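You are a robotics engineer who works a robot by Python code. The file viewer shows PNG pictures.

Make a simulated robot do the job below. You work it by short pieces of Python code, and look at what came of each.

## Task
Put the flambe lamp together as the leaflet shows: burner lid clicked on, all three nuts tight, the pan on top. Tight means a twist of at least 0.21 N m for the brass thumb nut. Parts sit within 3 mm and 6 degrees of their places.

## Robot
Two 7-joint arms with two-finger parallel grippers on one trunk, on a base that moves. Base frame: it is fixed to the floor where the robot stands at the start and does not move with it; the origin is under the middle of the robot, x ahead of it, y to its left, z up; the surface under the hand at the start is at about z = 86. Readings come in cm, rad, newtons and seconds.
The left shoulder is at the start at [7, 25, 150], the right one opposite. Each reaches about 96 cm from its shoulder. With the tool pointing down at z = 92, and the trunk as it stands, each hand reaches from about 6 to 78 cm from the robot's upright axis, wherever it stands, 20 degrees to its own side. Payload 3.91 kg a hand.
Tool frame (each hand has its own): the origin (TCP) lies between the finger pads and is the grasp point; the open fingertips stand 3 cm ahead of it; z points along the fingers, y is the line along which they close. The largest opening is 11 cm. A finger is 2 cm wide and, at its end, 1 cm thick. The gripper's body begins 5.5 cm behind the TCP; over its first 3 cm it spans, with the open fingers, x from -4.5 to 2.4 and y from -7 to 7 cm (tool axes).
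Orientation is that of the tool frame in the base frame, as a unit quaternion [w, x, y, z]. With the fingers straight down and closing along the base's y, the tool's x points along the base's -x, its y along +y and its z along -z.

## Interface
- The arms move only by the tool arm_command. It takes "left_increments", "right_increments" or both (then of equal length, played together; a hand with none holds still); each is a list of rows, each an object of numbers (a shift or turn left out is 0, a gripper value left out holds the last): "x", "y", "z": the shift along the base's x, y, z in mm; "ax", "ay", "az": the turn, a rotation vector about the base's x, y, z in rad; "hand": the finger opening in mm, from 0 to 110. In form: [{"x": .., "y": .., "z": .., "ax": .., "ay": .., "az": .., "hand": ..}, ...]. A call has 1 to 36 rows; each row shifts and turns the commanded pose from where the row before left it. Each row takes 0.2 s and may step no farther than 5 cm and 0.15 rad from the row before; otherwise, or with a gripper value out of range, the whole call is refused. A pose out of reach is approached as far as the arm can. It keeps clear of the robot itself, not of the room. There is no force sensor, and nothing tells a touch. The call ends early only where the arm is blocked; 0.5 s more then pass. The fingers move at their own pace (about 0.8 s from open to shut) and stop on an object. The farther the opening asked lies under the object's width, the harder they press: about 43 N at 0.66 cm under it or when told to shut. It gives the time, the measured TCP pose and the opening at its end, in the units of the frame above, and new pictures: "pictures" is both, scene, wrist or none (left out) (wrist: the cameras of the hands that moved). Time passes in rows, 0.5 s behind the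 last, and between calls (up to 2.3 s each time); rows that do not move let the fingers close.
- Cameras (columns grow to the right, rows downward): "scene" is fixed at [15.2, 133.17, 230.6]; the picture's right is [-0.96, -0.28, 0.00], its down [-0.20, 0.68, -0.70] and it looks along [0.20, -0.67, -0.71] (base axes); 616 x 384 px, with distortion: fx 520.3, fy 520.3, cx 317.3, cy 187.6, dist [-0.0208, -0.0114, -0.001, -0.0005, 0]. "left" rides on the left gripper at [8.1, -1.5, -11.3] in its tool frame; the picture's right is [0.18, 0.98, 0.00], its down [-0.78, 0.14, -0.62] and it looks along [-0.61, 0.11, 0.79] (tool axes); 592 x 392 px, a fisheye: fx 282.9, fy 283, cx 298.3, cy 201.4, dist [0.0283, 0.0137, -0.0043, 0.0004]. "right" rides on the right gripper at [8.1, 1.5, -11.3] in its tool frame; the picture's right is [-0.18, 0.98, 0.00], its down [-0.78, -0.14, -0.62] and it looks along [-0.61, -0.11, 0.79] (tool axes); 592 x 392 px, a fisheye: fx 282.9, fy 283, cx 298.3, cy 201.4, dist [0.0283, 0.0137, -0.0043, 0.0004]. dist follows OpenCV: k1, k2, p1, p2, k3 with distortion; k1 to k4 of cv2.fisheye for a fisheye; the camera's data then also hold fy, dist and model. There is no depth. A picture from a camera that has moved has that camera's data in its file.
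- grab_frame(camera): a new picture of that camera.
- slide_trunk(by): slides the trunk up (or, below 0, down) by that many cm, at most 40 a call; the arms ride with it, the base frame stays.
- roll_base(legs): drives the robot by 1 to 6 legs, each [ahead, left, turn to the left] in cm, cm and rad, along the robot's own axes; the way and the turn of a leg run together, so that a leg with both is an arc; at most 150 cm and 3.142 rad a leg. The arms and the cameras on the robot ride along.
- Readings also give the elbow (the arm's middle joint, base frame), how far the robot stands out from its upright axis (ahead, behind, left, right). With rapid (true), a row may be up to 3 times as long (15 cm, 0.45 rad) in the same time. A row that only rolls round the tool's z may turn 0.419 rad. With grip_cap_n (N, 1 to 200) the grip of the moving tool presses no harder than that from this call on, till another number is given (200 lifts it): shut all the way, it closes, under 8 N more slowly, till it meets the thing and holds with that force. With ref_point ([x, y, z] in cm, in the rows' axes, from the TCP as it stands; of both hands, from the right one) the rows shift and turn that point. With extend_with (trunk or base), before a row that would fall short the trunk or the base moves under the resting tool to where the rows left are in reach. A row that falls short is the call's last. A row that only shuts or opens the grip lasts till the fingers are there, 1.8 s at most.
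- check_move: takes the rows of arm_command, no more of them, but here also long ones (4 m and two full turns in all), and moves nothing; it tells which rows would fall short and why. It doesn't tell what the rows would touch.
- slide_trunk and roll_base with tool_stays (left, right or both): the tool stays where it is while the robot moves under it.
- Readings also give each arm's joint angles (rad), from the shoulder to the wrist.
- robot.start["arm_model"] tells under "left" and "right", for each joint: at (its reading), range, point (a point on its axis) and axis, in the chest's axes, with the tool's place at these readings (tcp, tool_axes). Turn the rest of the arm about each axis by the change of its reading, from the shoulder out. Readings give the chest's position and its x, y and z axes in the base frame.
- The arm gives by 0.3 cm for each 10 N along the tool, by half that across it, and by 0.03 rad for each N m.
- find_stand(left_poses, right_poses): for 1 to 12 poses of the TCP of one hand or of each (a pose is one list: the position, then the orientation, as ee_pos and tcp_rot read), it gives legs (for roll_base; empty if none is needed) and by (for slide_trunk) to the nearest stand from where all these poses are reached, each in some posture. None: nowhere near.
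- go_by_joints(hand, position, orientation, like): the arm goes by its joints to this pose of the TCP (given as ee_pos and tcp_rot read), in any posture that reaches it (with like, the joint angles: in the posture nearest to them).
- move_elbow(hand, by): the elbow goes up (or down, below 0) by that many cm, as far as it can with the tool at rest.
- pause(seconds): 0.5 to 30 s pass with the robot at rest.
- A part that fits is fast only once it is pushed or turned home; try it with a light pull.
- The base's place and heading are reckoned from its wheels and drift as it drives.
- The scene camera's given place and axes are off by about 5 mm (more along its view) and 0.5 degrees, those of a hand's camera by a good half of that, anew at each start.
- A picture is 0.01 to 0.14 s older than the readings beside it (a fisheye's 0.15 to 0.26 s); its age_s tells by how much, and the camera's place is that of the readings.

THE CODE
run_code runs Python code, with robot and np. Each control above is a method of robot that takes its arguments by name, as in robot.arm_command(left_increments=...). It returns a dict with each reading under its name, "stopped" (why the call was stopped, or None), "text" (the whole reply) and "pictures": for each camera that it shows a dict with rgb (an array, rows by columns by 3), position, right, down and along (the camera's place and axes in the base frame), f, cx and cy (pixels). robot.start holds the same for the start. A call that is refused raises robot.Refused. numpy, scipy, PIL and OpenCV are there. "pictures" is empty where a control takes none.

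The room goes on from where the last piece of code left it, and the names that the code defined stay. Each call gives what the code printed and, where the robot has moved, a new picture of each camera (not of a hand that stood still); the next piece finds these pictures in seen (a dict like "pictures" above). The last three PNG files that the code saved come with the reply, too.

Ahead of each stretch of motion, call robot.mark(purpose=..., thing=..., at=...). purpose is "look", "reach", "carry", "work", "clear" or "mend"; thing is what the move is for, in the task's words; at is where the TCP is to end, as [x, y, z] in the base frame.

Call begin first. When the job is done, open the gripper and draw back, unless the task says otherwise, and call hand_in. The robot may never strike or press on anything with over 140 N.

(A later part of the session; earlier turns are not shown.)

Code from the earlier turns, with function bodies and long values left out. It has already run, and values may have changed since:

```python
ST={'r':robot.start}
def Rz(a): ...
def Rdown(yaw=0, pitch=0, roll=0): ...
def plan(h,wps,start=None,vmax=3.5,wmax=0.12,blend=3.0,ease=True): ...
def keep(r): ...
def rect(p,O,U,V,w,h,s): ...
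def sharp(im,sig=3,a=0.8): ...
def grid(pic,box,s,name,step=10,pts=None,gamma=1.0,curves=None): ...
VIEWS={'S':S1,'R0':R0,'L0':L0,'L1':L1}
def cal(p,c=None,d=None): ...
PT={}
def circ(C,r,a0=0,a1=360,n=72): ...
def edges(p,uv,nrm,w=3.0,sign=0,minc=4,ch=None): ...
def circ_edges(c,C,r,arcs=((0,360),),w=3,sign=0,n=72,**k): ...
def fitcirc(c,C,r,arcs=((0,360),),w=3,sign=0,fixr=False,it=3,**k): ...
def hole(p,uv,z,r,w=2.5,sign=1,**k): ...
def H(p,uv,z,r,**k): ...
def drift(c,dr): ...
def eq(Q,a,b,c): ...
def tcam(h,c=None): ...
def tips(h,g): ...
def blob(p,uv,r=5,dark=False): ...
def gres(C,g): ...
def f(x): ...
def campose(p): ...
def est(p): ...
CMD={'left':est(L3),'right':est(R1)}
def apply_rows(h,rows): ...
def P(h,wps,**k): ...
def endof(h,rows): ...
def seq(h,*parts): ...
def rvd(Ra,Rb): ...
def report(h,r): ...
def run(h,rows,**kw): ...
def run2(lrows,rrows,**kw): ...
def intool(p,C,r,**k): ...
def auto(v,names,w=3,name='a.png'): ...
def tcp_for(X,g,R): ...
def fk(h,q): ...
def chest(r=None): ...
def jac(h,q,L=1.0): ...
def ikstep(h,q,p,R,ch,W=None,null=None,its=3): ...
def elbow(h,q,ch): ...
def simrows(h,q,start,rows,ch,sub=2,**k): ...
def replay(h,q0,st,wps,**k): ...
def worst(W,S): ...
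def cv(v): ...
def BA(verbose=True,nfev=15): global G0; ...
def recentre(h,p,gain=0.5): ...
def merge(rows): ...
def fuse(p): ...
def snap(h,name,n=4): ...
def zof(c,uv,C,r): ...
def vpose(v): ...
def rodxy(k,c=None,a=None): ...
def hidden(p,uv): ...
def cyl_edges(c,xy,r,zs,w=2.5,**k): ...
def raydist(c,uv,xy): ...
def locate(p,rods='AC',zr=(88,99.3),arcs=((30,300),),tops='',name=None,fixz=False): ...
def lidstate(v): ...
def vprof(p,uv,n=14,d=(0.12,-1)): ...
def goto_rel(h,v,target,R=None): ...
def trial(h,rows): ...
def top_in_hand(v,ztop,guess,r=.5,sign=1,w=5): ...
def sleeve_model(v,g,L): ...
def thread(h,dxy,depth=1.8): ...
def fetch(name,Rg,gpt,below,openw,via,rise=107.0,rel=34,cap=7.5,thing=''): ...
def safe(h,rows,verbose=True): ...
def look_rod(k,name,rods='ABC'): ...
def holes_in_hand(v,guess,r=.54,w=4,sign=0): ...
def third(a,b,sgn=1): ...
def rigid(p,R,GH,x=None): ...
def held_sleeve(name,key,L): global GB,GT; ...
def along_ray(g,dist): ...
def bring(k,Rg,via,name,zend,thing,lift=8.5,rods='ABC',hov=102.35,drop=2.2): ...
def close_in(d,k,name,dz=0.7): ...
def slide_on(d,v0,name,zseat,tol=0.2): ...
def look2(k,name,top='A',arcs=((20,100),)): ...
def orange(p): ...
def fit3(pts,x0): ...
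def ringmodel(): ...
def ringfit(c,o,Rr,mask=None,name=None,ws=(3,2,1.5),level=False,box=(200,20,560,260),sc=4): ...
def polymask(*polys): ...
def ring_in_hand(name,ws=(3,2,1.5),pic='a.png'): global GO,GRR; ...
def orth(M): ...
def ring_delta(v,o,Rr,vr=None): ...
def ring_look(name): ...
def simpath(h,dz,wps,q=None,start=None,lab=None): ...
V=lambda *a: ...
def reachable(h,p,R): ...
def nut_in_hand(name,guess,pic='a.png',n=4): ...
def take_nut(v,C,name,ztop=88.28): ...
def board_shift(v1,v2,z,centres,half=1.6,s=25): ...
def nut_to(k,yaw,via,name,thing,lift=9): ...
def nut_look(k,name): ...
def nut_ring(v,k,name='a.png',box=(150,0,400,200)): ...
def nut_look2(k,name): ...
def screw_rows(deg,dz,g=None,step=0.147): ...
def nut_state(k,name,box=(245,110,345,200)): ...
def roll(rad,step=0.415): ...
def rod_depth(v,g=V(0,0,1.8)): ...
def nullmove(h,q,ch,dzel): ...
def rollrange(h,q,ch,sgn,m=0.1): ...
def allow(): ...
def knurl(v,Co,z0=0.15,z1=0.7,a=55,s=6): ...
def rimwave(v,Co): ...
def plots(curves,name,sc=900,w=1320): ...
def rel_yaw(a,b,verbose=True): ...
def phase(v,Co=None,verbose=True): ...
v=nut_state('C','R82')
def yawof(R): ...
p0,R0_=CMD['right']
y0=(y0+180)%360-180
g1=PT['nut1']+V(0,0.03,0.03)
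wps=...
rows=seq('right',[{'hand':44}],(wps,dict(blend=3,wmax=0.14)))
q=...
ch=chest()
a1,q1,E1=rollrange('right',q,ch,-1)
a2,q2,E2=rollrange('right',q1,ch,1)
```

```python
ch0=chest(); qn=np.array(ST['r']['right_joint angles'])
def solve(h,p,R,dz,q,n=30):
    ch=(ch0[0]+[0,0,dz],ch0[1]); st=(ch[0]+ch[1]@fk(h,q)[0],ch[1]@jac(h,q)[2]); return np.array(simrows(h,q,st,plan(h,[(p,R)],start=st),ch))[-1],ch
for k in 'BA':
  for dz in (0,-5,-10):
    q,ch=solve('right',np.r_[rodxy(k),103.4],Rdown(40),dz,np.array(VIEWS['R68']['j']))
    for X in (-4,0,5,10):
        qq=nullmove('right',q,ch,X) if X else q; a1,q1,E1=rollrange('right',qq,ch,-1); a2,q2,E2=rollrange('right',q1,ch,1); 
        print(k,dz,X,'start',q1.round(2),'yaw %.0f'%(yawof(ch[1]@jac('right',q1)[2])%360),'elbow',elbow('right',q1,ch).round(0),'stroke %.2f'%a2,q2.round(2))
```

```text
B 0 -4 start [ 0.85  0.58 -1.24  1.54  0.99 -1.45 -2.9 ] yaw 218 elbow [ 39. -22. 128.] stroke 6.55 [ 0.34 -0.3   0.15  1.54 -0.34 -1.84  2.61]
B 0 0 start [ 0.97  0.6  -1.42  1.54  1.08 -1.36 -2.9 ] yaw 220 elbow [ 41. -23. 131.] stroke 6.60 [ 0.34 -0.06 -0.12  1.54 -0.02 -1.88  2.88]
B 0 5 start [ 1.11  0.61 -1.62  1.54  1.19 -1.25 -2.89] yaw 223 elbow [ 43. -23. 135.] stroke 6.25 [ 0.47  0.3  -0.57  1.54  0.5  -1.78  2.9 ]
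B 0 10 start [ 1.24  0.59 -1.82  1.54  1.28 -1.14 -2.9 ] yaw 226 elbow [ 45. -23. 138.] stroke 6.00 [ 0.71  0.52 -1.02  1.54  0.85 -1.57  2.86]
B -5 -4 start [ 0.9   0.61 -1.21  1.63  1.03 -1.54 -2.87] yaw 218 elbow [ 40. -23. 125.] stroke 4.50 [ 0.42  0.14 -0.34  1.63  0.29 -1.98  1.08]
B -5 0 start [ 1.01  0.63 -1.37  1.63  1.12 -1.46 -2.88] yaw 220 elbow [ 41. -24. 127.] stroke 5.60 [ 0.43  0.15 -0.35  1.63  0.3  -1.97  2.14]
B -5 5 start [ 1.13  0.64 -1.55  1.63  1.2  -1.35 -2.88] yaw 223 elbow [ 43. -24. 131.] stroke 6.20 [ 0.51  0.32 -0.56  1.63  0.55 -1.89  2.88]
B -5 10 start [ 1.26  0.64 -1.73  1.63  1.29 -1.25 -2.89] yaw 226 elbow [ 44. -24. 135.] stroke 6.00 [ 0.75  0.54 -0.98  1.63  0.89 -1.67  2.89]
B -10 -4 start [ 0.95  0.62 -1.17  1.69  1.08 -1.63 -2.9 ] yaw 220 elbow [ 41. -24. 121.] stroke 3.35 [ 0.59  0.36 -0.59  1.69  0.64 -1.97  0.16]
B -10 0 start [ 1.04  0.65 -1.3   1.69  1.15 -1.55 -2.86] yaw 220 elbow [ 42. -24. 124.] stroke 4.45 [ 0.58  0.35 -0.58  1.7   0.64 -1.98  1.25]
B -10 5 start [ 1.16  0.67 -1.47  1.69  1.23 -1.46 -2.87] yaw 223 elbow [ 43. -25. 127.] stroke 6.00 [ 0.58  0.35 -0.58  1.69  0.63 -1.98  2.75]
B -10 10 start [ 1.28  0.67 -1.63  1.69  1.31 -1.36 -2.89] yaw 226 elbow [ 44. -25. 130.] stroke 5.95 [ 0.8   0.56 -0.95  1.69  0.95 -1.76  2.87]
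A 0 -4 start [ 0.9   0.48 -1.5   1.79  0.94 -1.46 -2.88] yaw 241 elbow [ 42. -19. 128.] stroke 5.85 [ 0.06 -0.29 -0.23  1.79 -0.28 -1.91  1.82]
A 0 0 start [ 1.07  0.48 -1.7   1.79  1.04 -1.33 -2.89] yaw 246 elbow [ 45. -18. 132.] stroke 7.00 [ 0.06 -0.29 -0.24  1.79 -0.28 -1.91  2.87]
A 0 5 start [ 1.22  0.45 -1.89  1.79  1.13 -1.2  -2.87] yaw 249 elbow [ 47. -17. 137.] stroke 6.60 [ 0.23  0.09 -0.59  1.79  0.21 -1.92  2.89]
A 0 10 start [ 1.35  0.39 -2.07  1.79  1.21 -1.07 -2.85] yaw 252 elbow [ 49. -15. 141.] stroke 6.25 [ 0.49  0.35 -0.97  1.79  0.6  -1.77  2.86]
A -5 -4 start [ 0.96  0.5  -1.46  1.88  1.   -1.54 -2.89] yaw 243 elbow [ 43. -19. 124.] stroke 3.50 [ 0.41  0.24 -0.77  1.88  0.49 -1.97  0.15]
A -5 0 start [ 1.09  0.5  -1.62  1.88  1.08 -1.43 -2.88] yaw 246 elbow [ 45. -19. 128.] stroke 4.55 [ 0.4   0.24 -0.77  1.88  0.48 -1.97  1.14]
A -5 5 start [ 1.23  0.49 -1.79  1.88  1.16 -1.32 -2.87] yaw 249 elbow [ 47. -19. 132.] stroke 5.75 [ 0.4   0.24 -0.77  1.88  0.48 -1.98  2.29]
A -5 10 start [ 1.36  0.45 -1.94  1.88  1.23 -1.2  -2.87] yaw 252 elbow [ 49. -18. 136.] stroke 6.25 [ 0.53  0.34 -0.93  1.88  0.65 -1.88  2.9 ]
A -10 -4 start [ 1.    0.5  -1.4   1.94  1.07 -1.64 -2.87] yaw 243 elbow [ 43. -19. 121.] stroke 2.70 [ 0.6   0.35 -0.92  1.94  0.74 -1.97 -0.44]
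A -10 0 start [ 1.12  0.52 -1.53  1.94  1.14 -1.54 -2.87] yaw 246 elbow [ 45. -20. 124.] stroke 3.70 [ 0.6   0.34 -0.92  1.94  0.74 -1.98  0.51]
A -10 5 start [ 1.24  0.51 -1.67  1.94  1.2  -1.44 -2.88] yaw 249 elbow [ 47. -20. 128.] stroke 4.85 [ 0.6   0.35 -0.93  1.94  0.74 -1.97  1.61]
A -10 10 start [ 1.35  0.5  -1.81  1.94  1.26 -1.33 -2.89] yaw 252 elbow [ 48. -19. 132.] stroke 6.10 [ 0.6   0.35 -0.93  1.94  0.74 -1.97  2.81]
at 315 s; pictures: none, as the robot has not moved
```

```python
p0,R0_=CMD['right']
wps=[(p0+[0,0,0.9],Rdown(y0+32)),(p0+[0.5,-1,2.8],Rdown(y0+62)),(V(57,-12,105),Rdown(y0+110)),(V(65,-23,104.3),Rdown(25))]
rows=seq('right',[{'hand':44}],(wps,dict(blend=3,wmax=0.14)))
if safe('right',rows):
    robot.mark(purpose='reach',thing='second brass nut',at=[g1[0],g1[1],90.1]); run('right',rows)
    r=keep(robot.slide_trunk(by=-10,tool_stays='left')); print(r['text'][:300]); CMD['right']=(CMD['right'][0]-[0,0,10],CMD['right'][1]); report('right',r); report('left',r)
    rows=P('right',[(np.r_[g1[:2],93.3],Rdown(60))],wmax=0.14)
    if safe('right',rows):
        run('right',rows); v=snap('right','R83'); c=cal(v)
        C,rr,E,e=fitcirc(c,g1,.46,w=4,sign=1); C2,r2,E2,e2=fitcirc(c,C,1.43,w=2.5,sign=0); print(C,rr,e,C2,r2,e2)
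        grid(v,(200,60,400,200),6,'a.png',step=20,curves=[E,E2])
```

```text
rows 22 elbow t min -19.6 z 110..124 shelf 6.7 margin [1.11 0.39 2.1  0.47 2.01 0.01 0.66] every row is in reach
right t 320.5 cmd [ 65.  -23.  104.3] meas-cmd [-0.02  0.15 -0.05] [0.11 0.02 0.07] grip 4.43 stopped None
   j [0.469, 0.756, -0.457, 1.391, 0.846, -1.585, -0.243] elbow [27.98, -28.82, 124.23] chest z 149.86
time: 322.5
left_ee_pos: [54.91, 33.16, 104.63]
left_tcp_rot: [0.268, 0.663, 0.644, -0.272]
left_gripper_width: 11.01
left_joint angles: [1.169, 0.874, -1.67, 1.922, 1.749, -0.641, -0.834]
left_elbow: [37.53, 77.79, 129.31]
right_ee_pos: [64.96, -22.98, 94.36]
right_tcp_rot: [0.0, -0.216, 0.976, 0.0
right t 322.5 cmd [ 65.  -23.   94.3] meas-cmd [-0.04  0.02  0.06] [ 0.   -0.   -0.04] grip 4.43 stopped None
   j [0.473, 0.759, -0.471, 1.388, 0.853, -1.576, -0.237] elbow [28.18, -29.09, 114.53] chest z 140.13
left t 322.5 cmd [ 55.   33.  104.5] meas-cmd [-0.09  0.16  0.13] [ 0.1  -0.29  0.45] grip 11.01 stopped None
   j [1.169, 0.874, -1.67, 1.922, 1.749, -0.641, -0.834] elbow [37.53, 77.79, 129.31] chest z 140.13
rows 6 elbow t min -19.5 z 115..118 shelf 15.5 margin [1.65 1.12 1.96 0.89 1.96 0.44 1.89] every row is in reach
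right t 324.2 cmd [ 71.54 -31.26  93.3 ] meas-cmd [-0.3   0.16 -0.13] [0.51 0.03 0.  ] grip 4.43 stopped None
   j [0.728, 0.719, -0.595, 0.92, 0.911, -1.449, -1.11] elbow [34.52, -27.34, 118.41] chest z 140.1
R83 est-cmd [-0.19  0.14 -0.15] [0.48 0.11 0.  ]
[ 71.41 -31.32  88.28] 0.4716586076707681 0.009568921500905048 [ 71.41 -31.32  88.28] 1.3948321421925365 0.012257649878123278
at 324 s; pictures: scene, right, a.png
```

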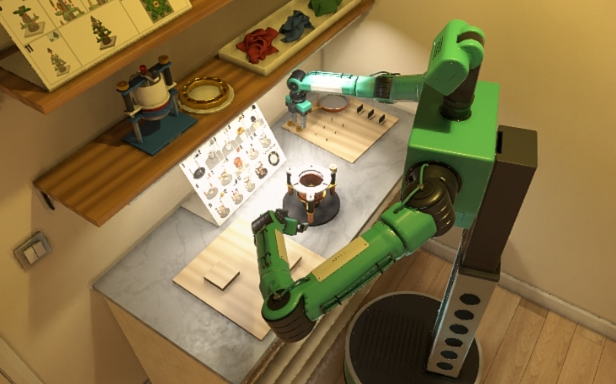

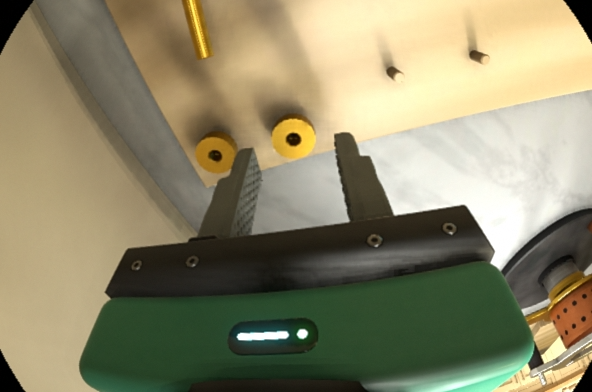

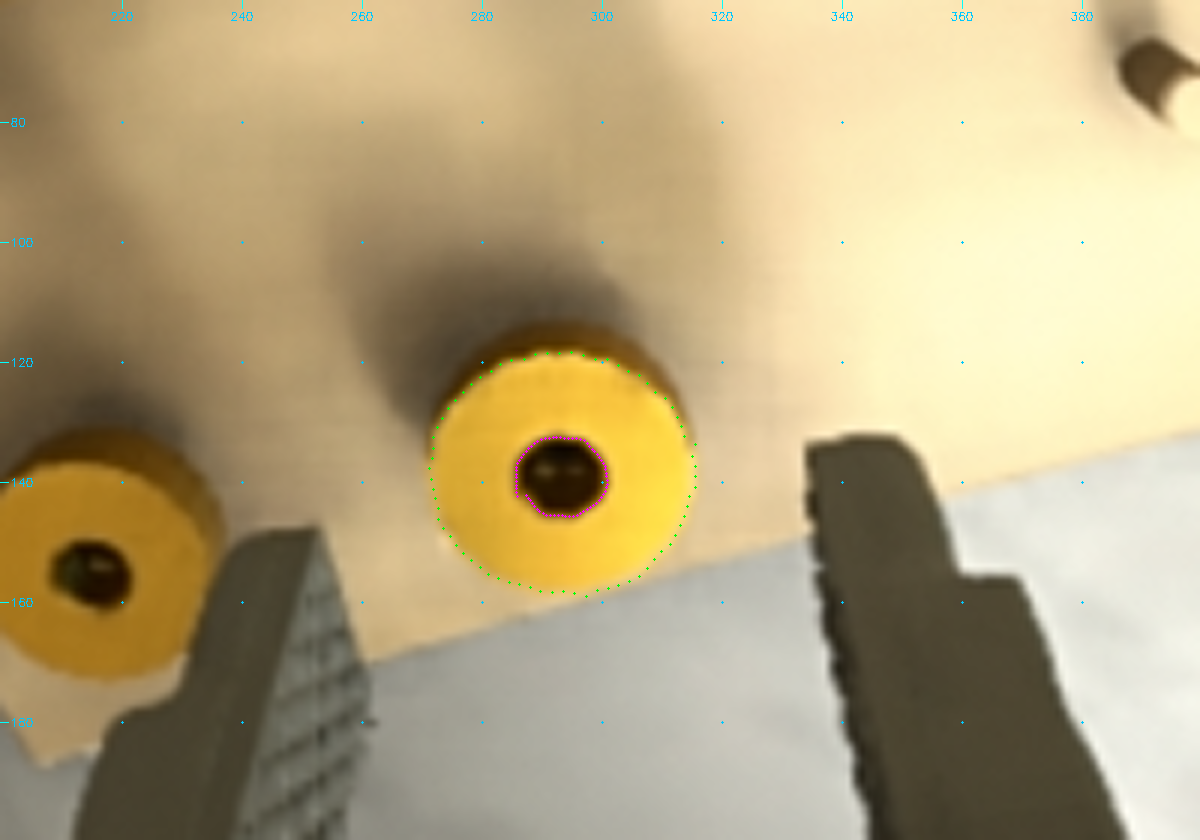

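```python
C3,r3,E3,e3=fitcirc(c,np.r_[PT['nut2'][:2],88.28],.46,w=4,sign=1); print('nut2',C3,r3,e3)
def take_nut(v,C,name,ztop=88.28,opn=40):
    p,R=v['tcp']; dd=np.r_[C[:2]-p[:2],ztop+1.85-p[2]]; print(dd); p0,Rc=CMD['right']
    rows=seq('right',([(p0+[dd[0],dd[1],-0.6],Rc,opn),(p0+dd,Rc)],dict(vmax=1.2,blend=0.5)),[{'x':0},{'hand':0},{'x':0}])
    r=run('right',rows,grip_cap_n=7.5); v=snap('right',name); p,R=v['tcp']
    g=R.T@(np.r_[C[:2],ztop]-p); print('expected',g); Ch,rr,E,e=intool(v,g,.465,w=4,sign=1); Co,ro,E2,e2=intool(v,Ch,1.42,w=3,sign=0,arcs=((125,235),(-55,55)))
    print('in hand',Ch,rr,e,Co,ro,e2); grid(v,(250,115,350,215),8,'a.png',curves=[E,E2]); return v,(Ch+Co)/2
v,GN=take_nut(v,(C+C2)/2,'R84')
```

```text
nut2 [ 76.06 -33.87  88.28] 0.44567059658516883 0.01700676956399913
[ 0.05 -0.19 -3.02]
right t 326.8 cmd [ 71.59 -31.46  90.28] meas-cmd [-0.06  0.07  0.01] [ 0.21 -0.14 -0.16] grip 2.76 stopped None
   j [0.731, 0.679, -0.602, 0.824, 0.894, -1.382, -1.152] elbow [35.34, -26.33, 117.44] chest z 140.11
R84 est-cmd [-0.05  0.06 -0.06] [ 0.19 -0.07 -0.13]
expected [0.01 0.15 1.94]
in hand [-0.05 -0.01  1.94] 0.48375797436838763 0.009983097073623715 [-0.04 -0.02  1.94] 1.3999188913262557 0.012116964056211543
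at 327 s; pictures: scene, right, a.png
```

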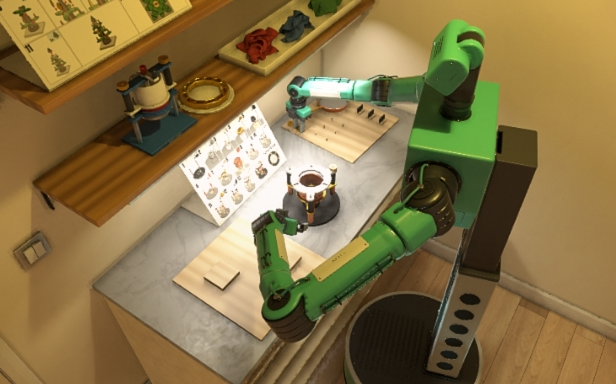

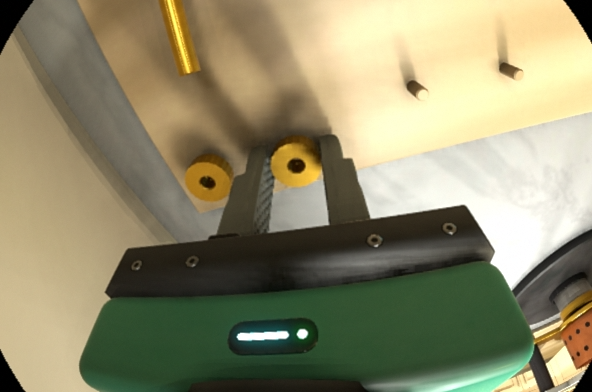

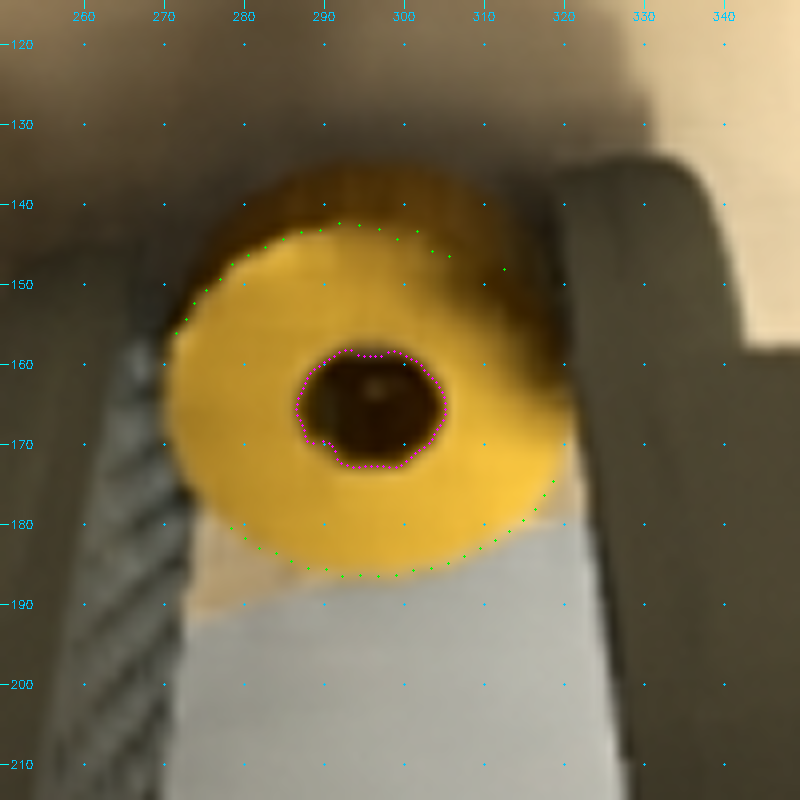

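```python
HN=1.58; RINGO=V(54.58,7.68,99.82)
p0,R0_=CMD['right']; Rg=Rdown(219); tg=tcp_for(np.r_[rodxy('B'),101.38+0.8],GN+[0,0,HN],Rg)
rows=seq('right',([(p0+[0,0,4.5],Rdown(68)),(V(61.5,-14,103.5),Rdown(135)),(V(62.6,1,106.8),Rdown(190)),(tg+[0,0,1.0],Rg)],dict(blend=3,wmax=0.14)),[{'z':-4},{'z':-4},{'z':-2}])
ok=safe('right',rows); ch=chest(); q0=np.array(ST['r']['right_joint angles']); q=simrows('right',q0,(ch[0]+ch[1]@fk('right',q0)[0],CMD['right'][1]),rows+[{'z':-11}]*2,ch)[-1]
print(q,elbow('right',q,ch),rollrange('right',q,ch,1)[:2])
if ok:
    robot.mark(purpose='carry',thing='second brass nut onto the rear rod',at=[tg[0],tg[1],103.6]); run('right',rows); v=nut_look2('B','R85')
```

```text
rows 25 elbow t min -22.9 z 118..120 shelf 5.9 margin [1.77 1.01 1.5  0.72 1.79 0.25 0.13] every row is in reach
[ 0.89  0.6  -1.08  1.71  1.03 -1.69 -2.89] [ 39.81 -23.04 119.36] (2.6999999999999984, array([ 0.59,  0.36, -0.6 ,  1.71,  0.65, -1.98, -0.45]))
right t 332.1 cmd [ 63.48   5.45 105.7 ] meas-cmd [-0.04  0.16 -0.04] [0.14 0.29 0.01] grip 2.76 stopped None
   j [0.99, 0.639, -1.176, 1.735, 1.126, -1.66, -2.84] elbow [40.85, -24.44, 122.62] chest z 139.96
R85 est-cmd [-0.09  0.19 -0.13] [ 0.13  0.28 -0.05]
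ring o [54.67  7.71 99.83] rot [ 0.   -0.   -0.62] n 116 med 0.3
hole [63.51  5.31 99.83] bottom [ 63.33   5.64 102.05] delta [ 0.18 -0.33 -2.22]
at 332 s; pictures: scene, right, a.png, b.png
```

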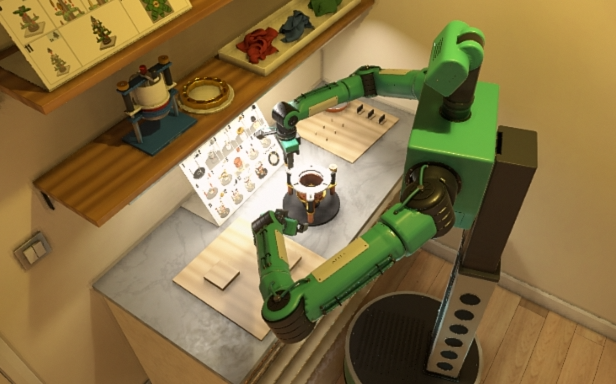

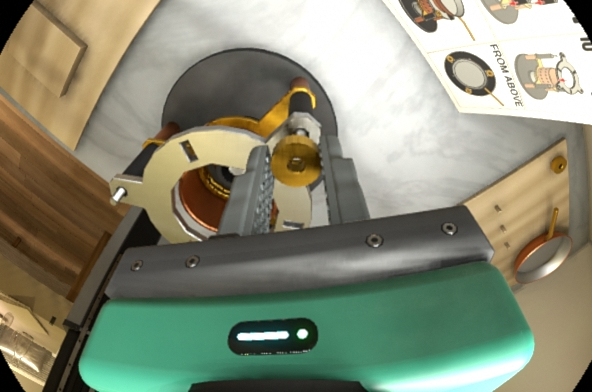

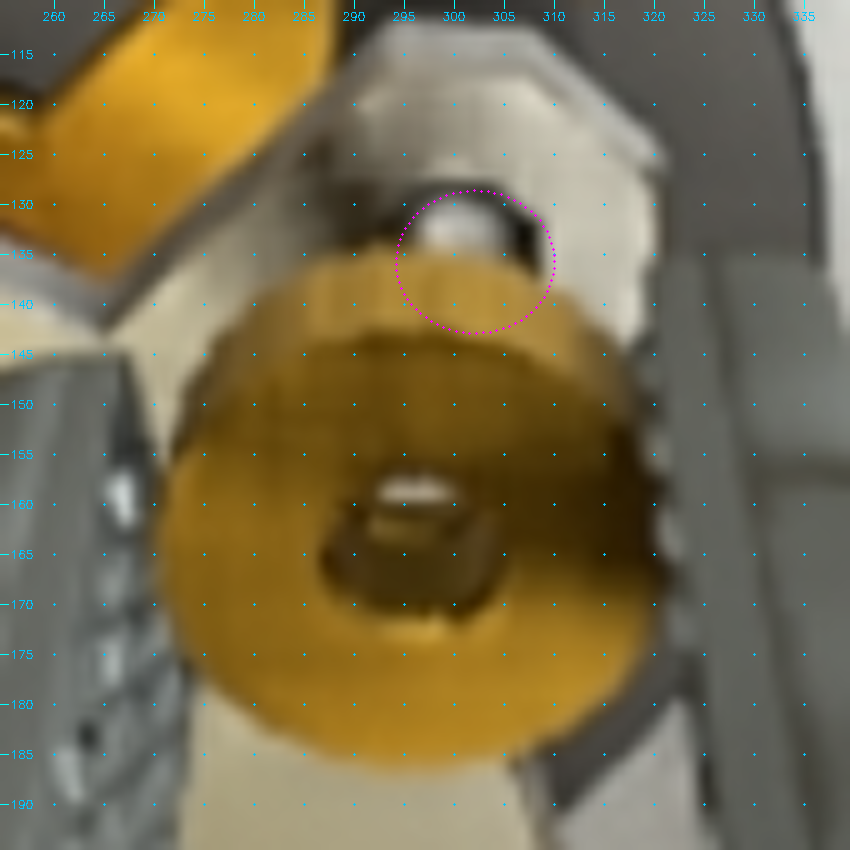

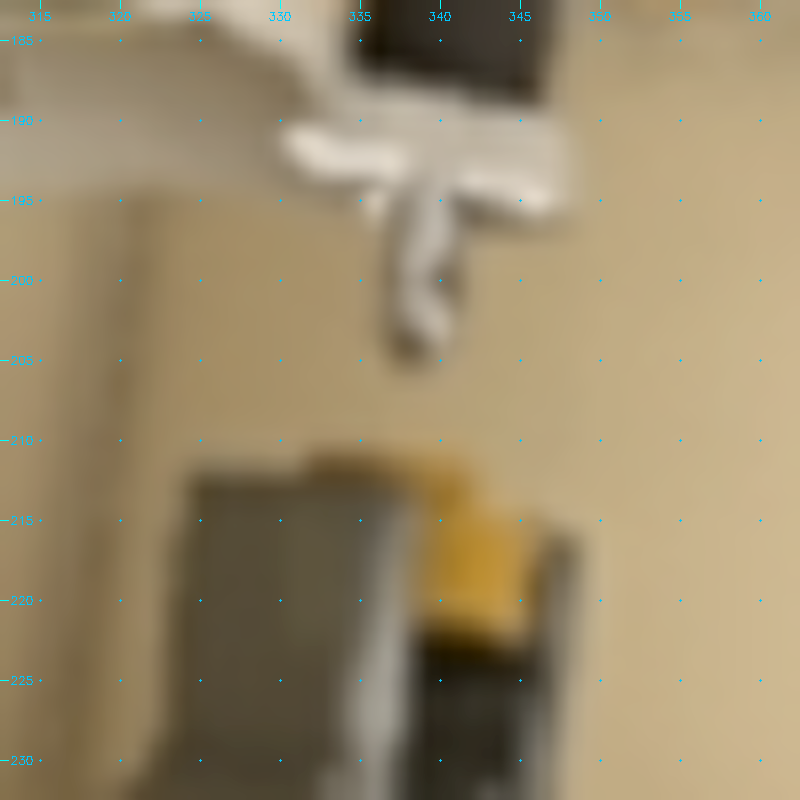

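```python
ch=chest(); q0=np.array(ST['r']['right_joint angles'])
for X in (4,5,6,7,8):
    q=nullmove('right',q0,ch,X); q=simrows('right',q,(ch[0]+ch[1]@fk('right',q)[0],CMD['right'][1]),[{'z':-11}]*2,ch)[-1]; a1,q1,_=rollrange('right',q,ch,-1); print(X,q.round(2),a1,rollrange('right',q,ch,1)[:2])
r=keep(robot.move_elbow(hand='right',by=6.5)); report('right',r); v=nut_look2('B','R86')
```

```text
4 [ 1.11  0.67 -1.39  1.71  1.2  -1.51 -2.8 ] 0.1 (5.14999999999999, array([ 0.59,  0.37, -0.61,  1.71,  0.66, -1.97,  2.01]))
5 [ 1.14  0.67 -1.43  1.71  1.22 -1.48 -2.79] 0.1 (5.549999999999988, array([ 0.59,  0.37, -0.61,  1.71,  0.66, -1.97,  2.41]))
6 [ 1.18  0.67 -1.49  1.71  1.24 -1.45 -2.78] 0.1 (5.999999999999987, array([ 0.6 ,  0.39, -0.63,  1.71,  0.69, -1.96,  2.88]))
7 [ 1.21  0.67 -1.53  1.71  1.26 -1.43 -2.77] 0.1 (5.949999999999987, array([ 0.66,  0.45, -0.73,  1.71,  0.78, -1.9 ,  2.9 ]))
8 [ 1.25  0.68 -1.58  1.71  1.29 -1.4  -2.76] 0.1 (5.849999999999987, array([ 0.75,  0.52, -0.87,  1.71,  0.89, -1.82,  2.87]))
right t 333.1 cmd [ 63.48   5.45 105.7 ] meas-cmd [-0.05  0.12  0.04] [-0.01  0.36  0.05] grip 2.76 stopped None
   j [1.218, 0.681, -1.487, 1.735, 1.278, -1.48, -2.766] elbow [43.35, -25.45, 129.04] chest z 140.0
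R86 est-cmd [-0.    0.2   0.04] [-0.06  0.31 -0.01]
ring o [ 54.77   7.63 100.16] rot [ 0.    0.   -0.42] n 118 med 0.36
hole [ 63.62   5.27 100.16] bottom [ 63.41   5.63 102.22] delta [ 0.21 -0.37 -2.05]
at 333 s; pictures: scene, a.png, b.png
```

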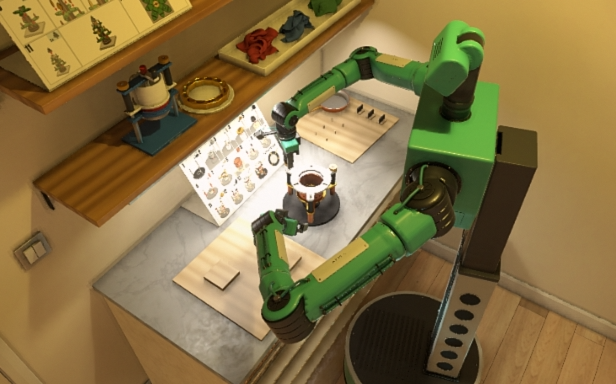

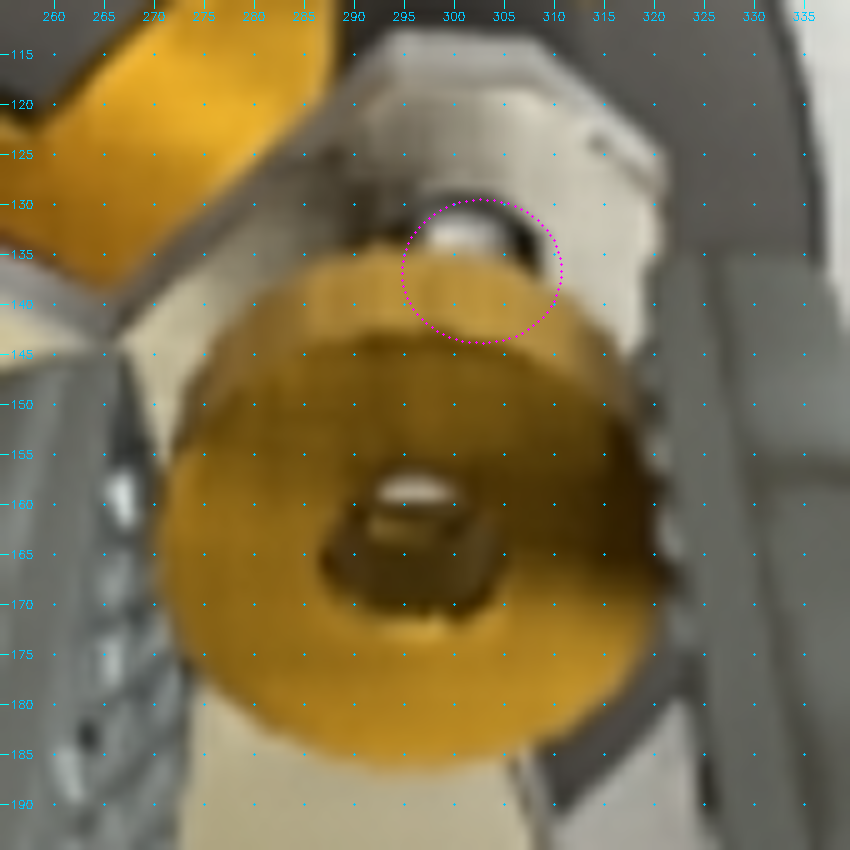

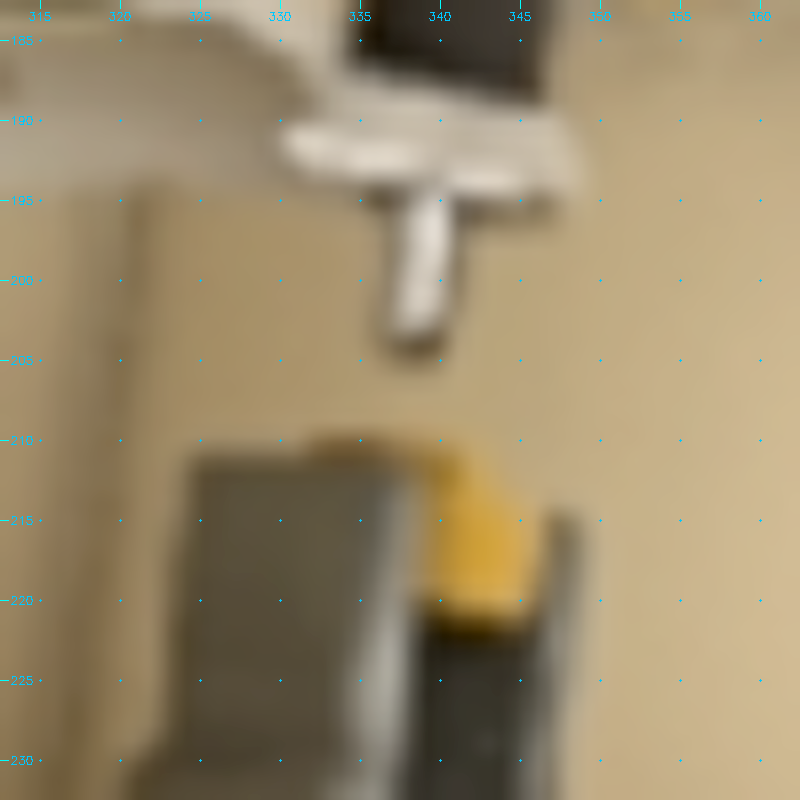

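```python
run('right',[{'x':1.7,'y':-1.9,'z':-1.0},{'z':-2},{'z':-2}]); v=nut_look2('B','R87')
```

```text
right t 334.0 cmd [ 63.65   5.26 105.2 ] meas-cmd [-0.06  0.25  0.03] [0.1  0.4  0.05] grip 2.76 stopped None
   j [1.21, 0.679, -1.487, 1.724, 1.272, -1.471, -2.775] elbow [43.15, -25.51, 128.71] chest z 140.0
R87 est-cmd [-0.07  0.23 -0.03] [ 0.01  0.27 -0.01]
ring o [54.66  7.74 99.92] rot [ 0.    0.   -0.47] n 115 med 0.25
hole [63.51  5.37 99.92] bottom [ 63.51   5.48 101.65] delta [-0.   -0.11 -1.74]
at 334 s; pictures: scene, right, a.png, b.png
```

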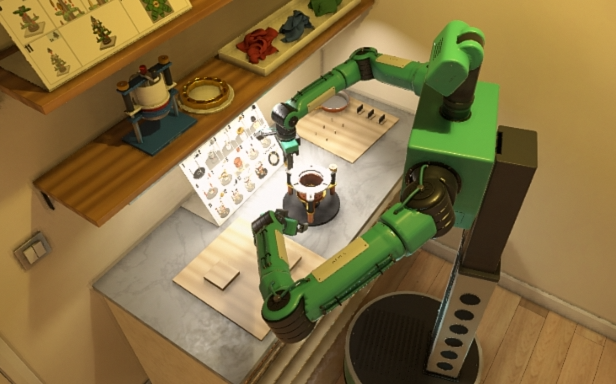

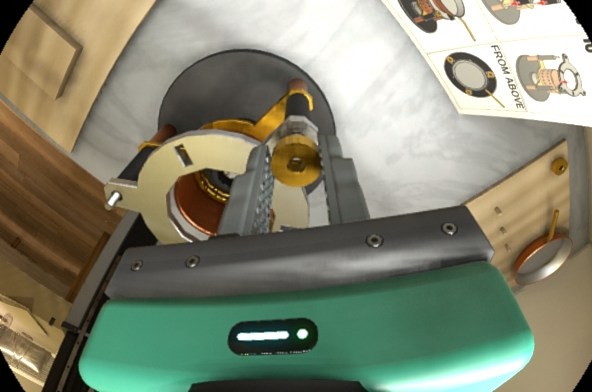

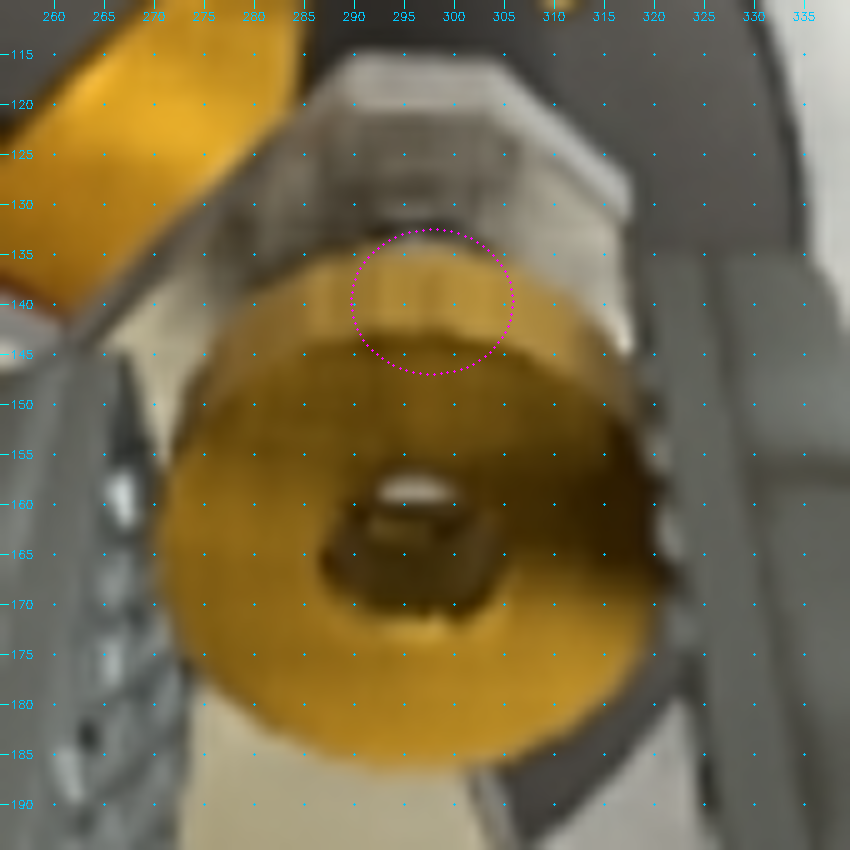

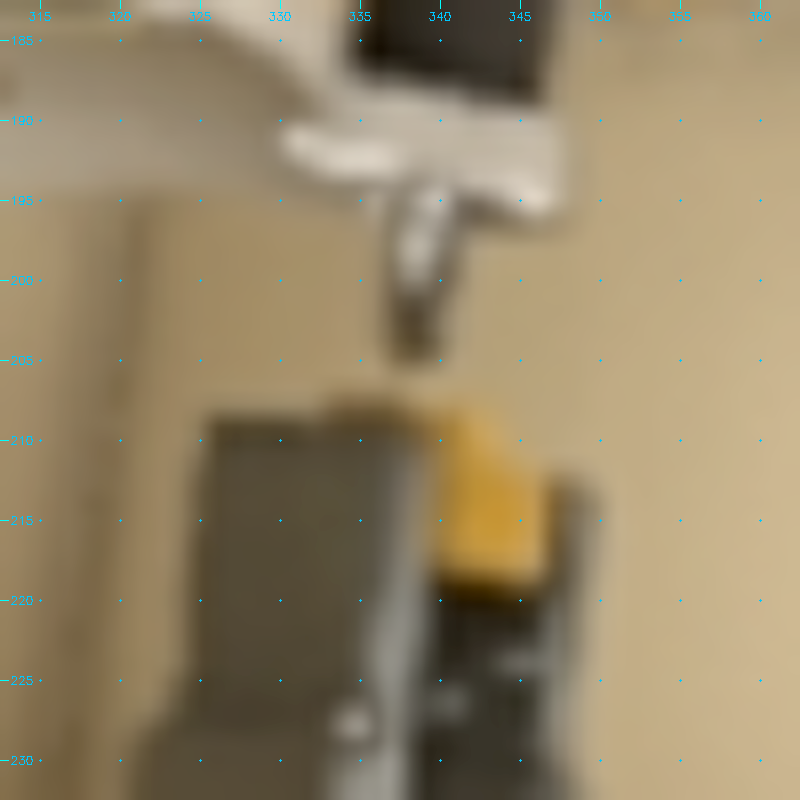

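```python
run('right',[{'x':0.4,'y':-0.2,'z':-1.5},{'z':-2.5},{'z':-3},{'z':-3},{'z':-3},{'z':-2}])
v=nut_state('B','R88'); Co=rod_depth(v,V(0,0,1.9)); phase(v,Co)
```

```text
right t 335.4 cmd [ 63.69   5.24 103.7 ] meas-cmd [-0.19  0.22  0.18] [0.06 0.51 0.05] grip 2.76 stopped None
   j [1.19, 0.674, -1.496, 1.709, 1.257, -1.452, -2.78] elbow [43.07, -25.21, 128.03] chest z 140.06
R88 est-cmd [-0.14  0.28  0.09] [0.02 0.39 0.01]
lamp shift in left view px [array([-0.08,  0.52]), array([-0.11,  1.04]), array([0.05, 0.62])]
["right joints allow a turn about the tool's z of: [6.109, -0.175]"]
nut [-0.03 -0.01] r 1.410 rod [0.24 0.01] e 0.007 40 depth 0.454
   knurl phase (amp,deg,n) all/near/far [(0.0095, 2.9, 231), (0.0104, 2.5, 105), (0.0106, 3.2, 126)]
at 335 s; pictures: scene, right, a.png
```

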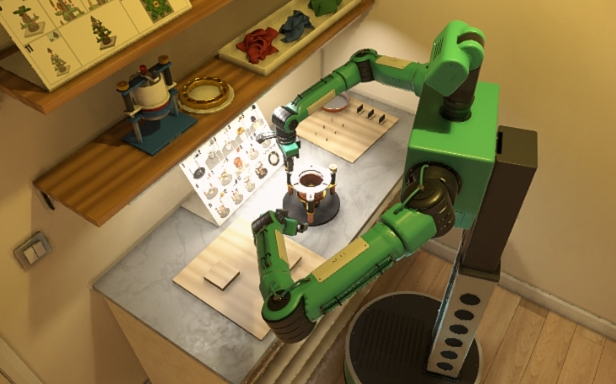

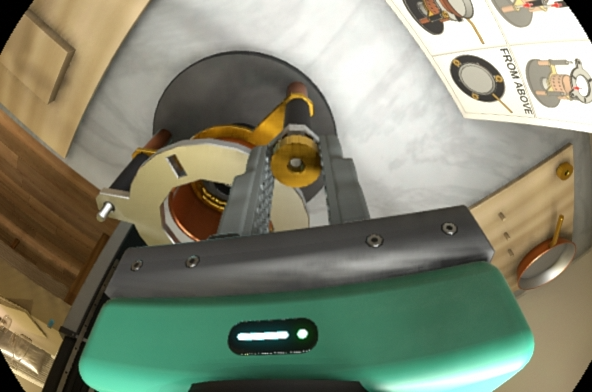

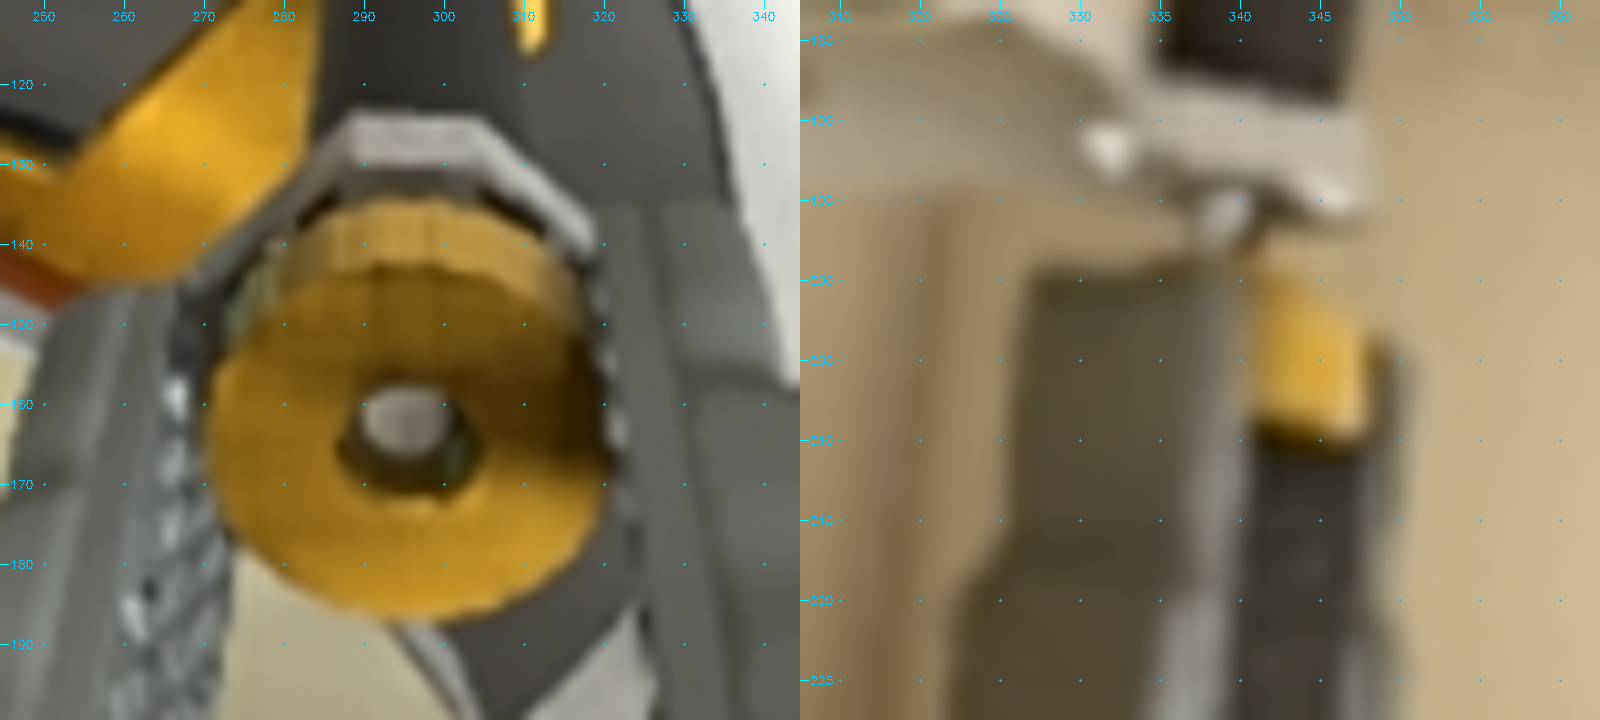

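```python
robot.mark(purpose='work',thing='second brass nut: turn it clockwise until tight',at=[63.5,5.4,103.3])
run('right',[{'z':-0.8,'hand':0}]+roll(6.0,0.36),grip_cap_n=22)
v=nut_state('B','R89'); Co=rod_depth(v,V(0,0,1.9)); phase(v,Co)
```

```text
right t 339.4 cmd [ 63.69   5.24 103.62] meas-cmd [-0.12  0.08  0.07] [-0.11  0.46  0.47] grip 2.7 stopped None
   j [0.682, 0.464, -0.756, 1.705, 0.81, -1.892, 2.951] elbow [36.57, -18.82, 112.67] chest z 139.97
R89 est-cmd [-0.1   0.17  0.03] [-0.01  0.42  0.39]
lamp shift in left view px [array([0.14, 0.54]), array([0.1 , 1.05]), array([-0.  ,  0.68])]
["right joints allow a turn about the tool's z of: [0.175, -6.109]"]
nut [-0.04 -0.04] r 1.394 rod [0.15 0.02] e 0.008 40 depth 0.318
   knurl phase (amp,deg,n) all/near/far [(0.0061, 3.4, 240), (0.0071, 3.6, 122), (0.0077, 3.1, 118)]
at 339 s; pictures: scene, right, a.png
```

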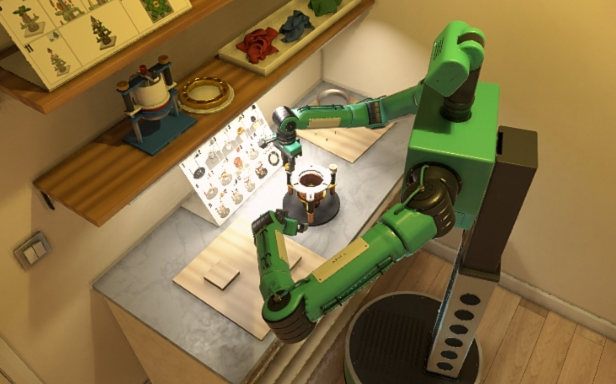

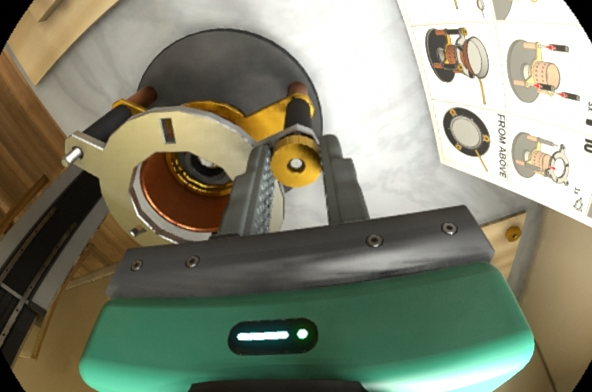

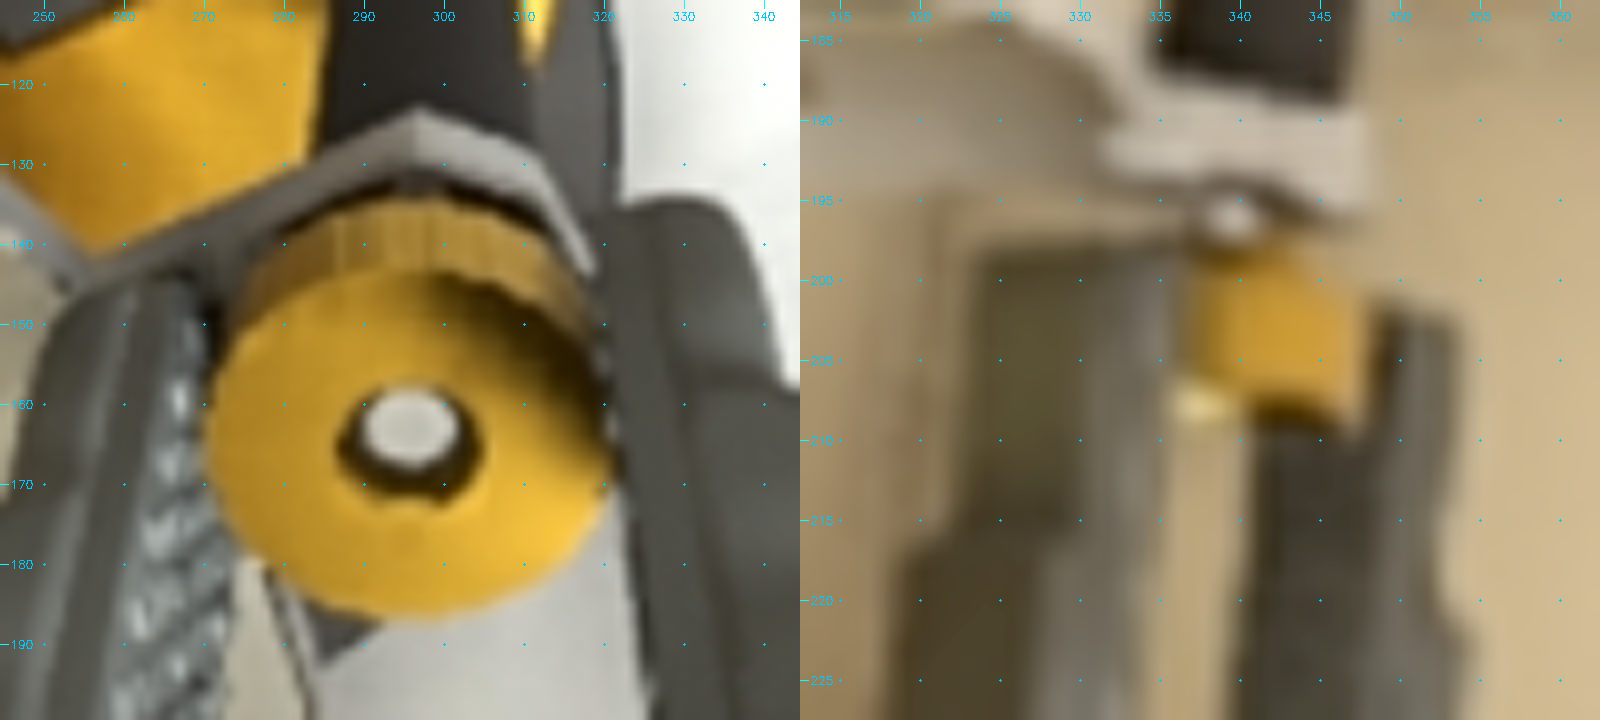

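```python
def stroke(back,fwd,dz=1.0,cap=22,step=0.38,dxy=(0,0)):
    return run('right',[{'hand':41}]+roll(-back)+[{'x':dxy[0]*10,'y':dxy[1]*10,'z':-dz},{'hand':0}]+roll(fwd,step),grip_cap_n=cap)
for i,(b_,f_) in enumerate(((6.0,5.95),(5.95,5.95),(5.95,5.95))):
    r=stroke(b_,f_)
    v=nut_state('B','R9%d'%i); Co=rod_depth(v,V(0,0,1.9)); phase(v,Co)
    if r['stopped'] or np.abs(Co[:2]).max()>0.3: break
```

```text
right t 348.4 cmd [ 63.69   5.24 103.52] meas-cmd [-0.18  0.23 -0.11] [-0.01  0.26 -0.29] grip 2.65 stopped None
   j [0.686, 0.473, -0.77, 1.703, 0.815, -1.878, 2.918] elbow [37.08, -18.86, 112.9] chest z 139.84
R90 est-cmd [-0.14  0.24 -0.25] [-0.02  0.25 -0.28]
lamp shift in left view px [array([-0.05,  0.51]), array([-0.08,  1.07]), array([-0.03,  0.66])]
["right joints allow a turn about the tool's z of: [0.175, -6.109]"]
nut [-0.19 -0.06] r 1.414 rod [-0.07 -0.01] e 0.010 40 depth 0.194
   knurl phase (amp,deg,n) all/near/far [(0.0069, 0.8, 229), (0.0108, 0.5, 115), (0.0038, 3.1, 114)]
right t 356.7 cmd [ 63.69   5.24 103.42] meas-cmd [-0.2   0.21 -0.07] [-0.22  0.4  -0.35] grip 2.65 stopped None
   j [0.689, 0.476, -0.777, 1.702, 0.82, -1.874, 2.922] elbow [36.9, -18.98, 113.15] chest z 139.94
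R91 est-cmd [-0.2   0.25 -0.15] [-0.2   0.45 -0.38]
lamp shift in left view px [array([0.11, 0.43]), array([0.02, 0.69]), array([0.2 , 0.51])]
["right joints allow a turn about the tool's z of: [0.175, -6.109]"]
nut [ 0.06 -0.05] r 1.405 rod [ 0.1  -0.01] e 0.004 40 depth 0.075
   knurl phase (amp,deg,n) all/near/far [(0.0042, 0.7, 243), (0.0095, 1.4, 124), (0.0024, -5.7, 119)]
right t 365.3 cmd [ 63.69   5.24 103.32] meas-cmd [-0.34  0.04 -0.14] [-0.12  0.46 -0.19] grip 2.65 stopped None
   j [0.698, 0.485, -0.791, 1.702, 0.833, -1.866, 2.927] elbow [36.99, -18.88, 113.09] chest z 139.88
R92 est-cmd [-0.29  0.07 -0.12] [-0.17  0.46 -0.21]
lamp shift in left view px [array([0.2 , 0.47]), array([0.17, 0.8 ]), array([0.3 , 0.59])]
["right joints allow a turn about the tool's z of: [0.175, -6.109]"]
nut [ 0.12 -0.04] r 1.403 rod [ 0.11 -0.03] e 0.010 40 depth -0.024
   knurl phase (amp,deg,n) all/near/far [(0.0101, 1.1, 242), (0.0121, 2.3, 123), (0.0111, -0.1, 119)]
at 365 s; pictures: scene, right, a.png
```

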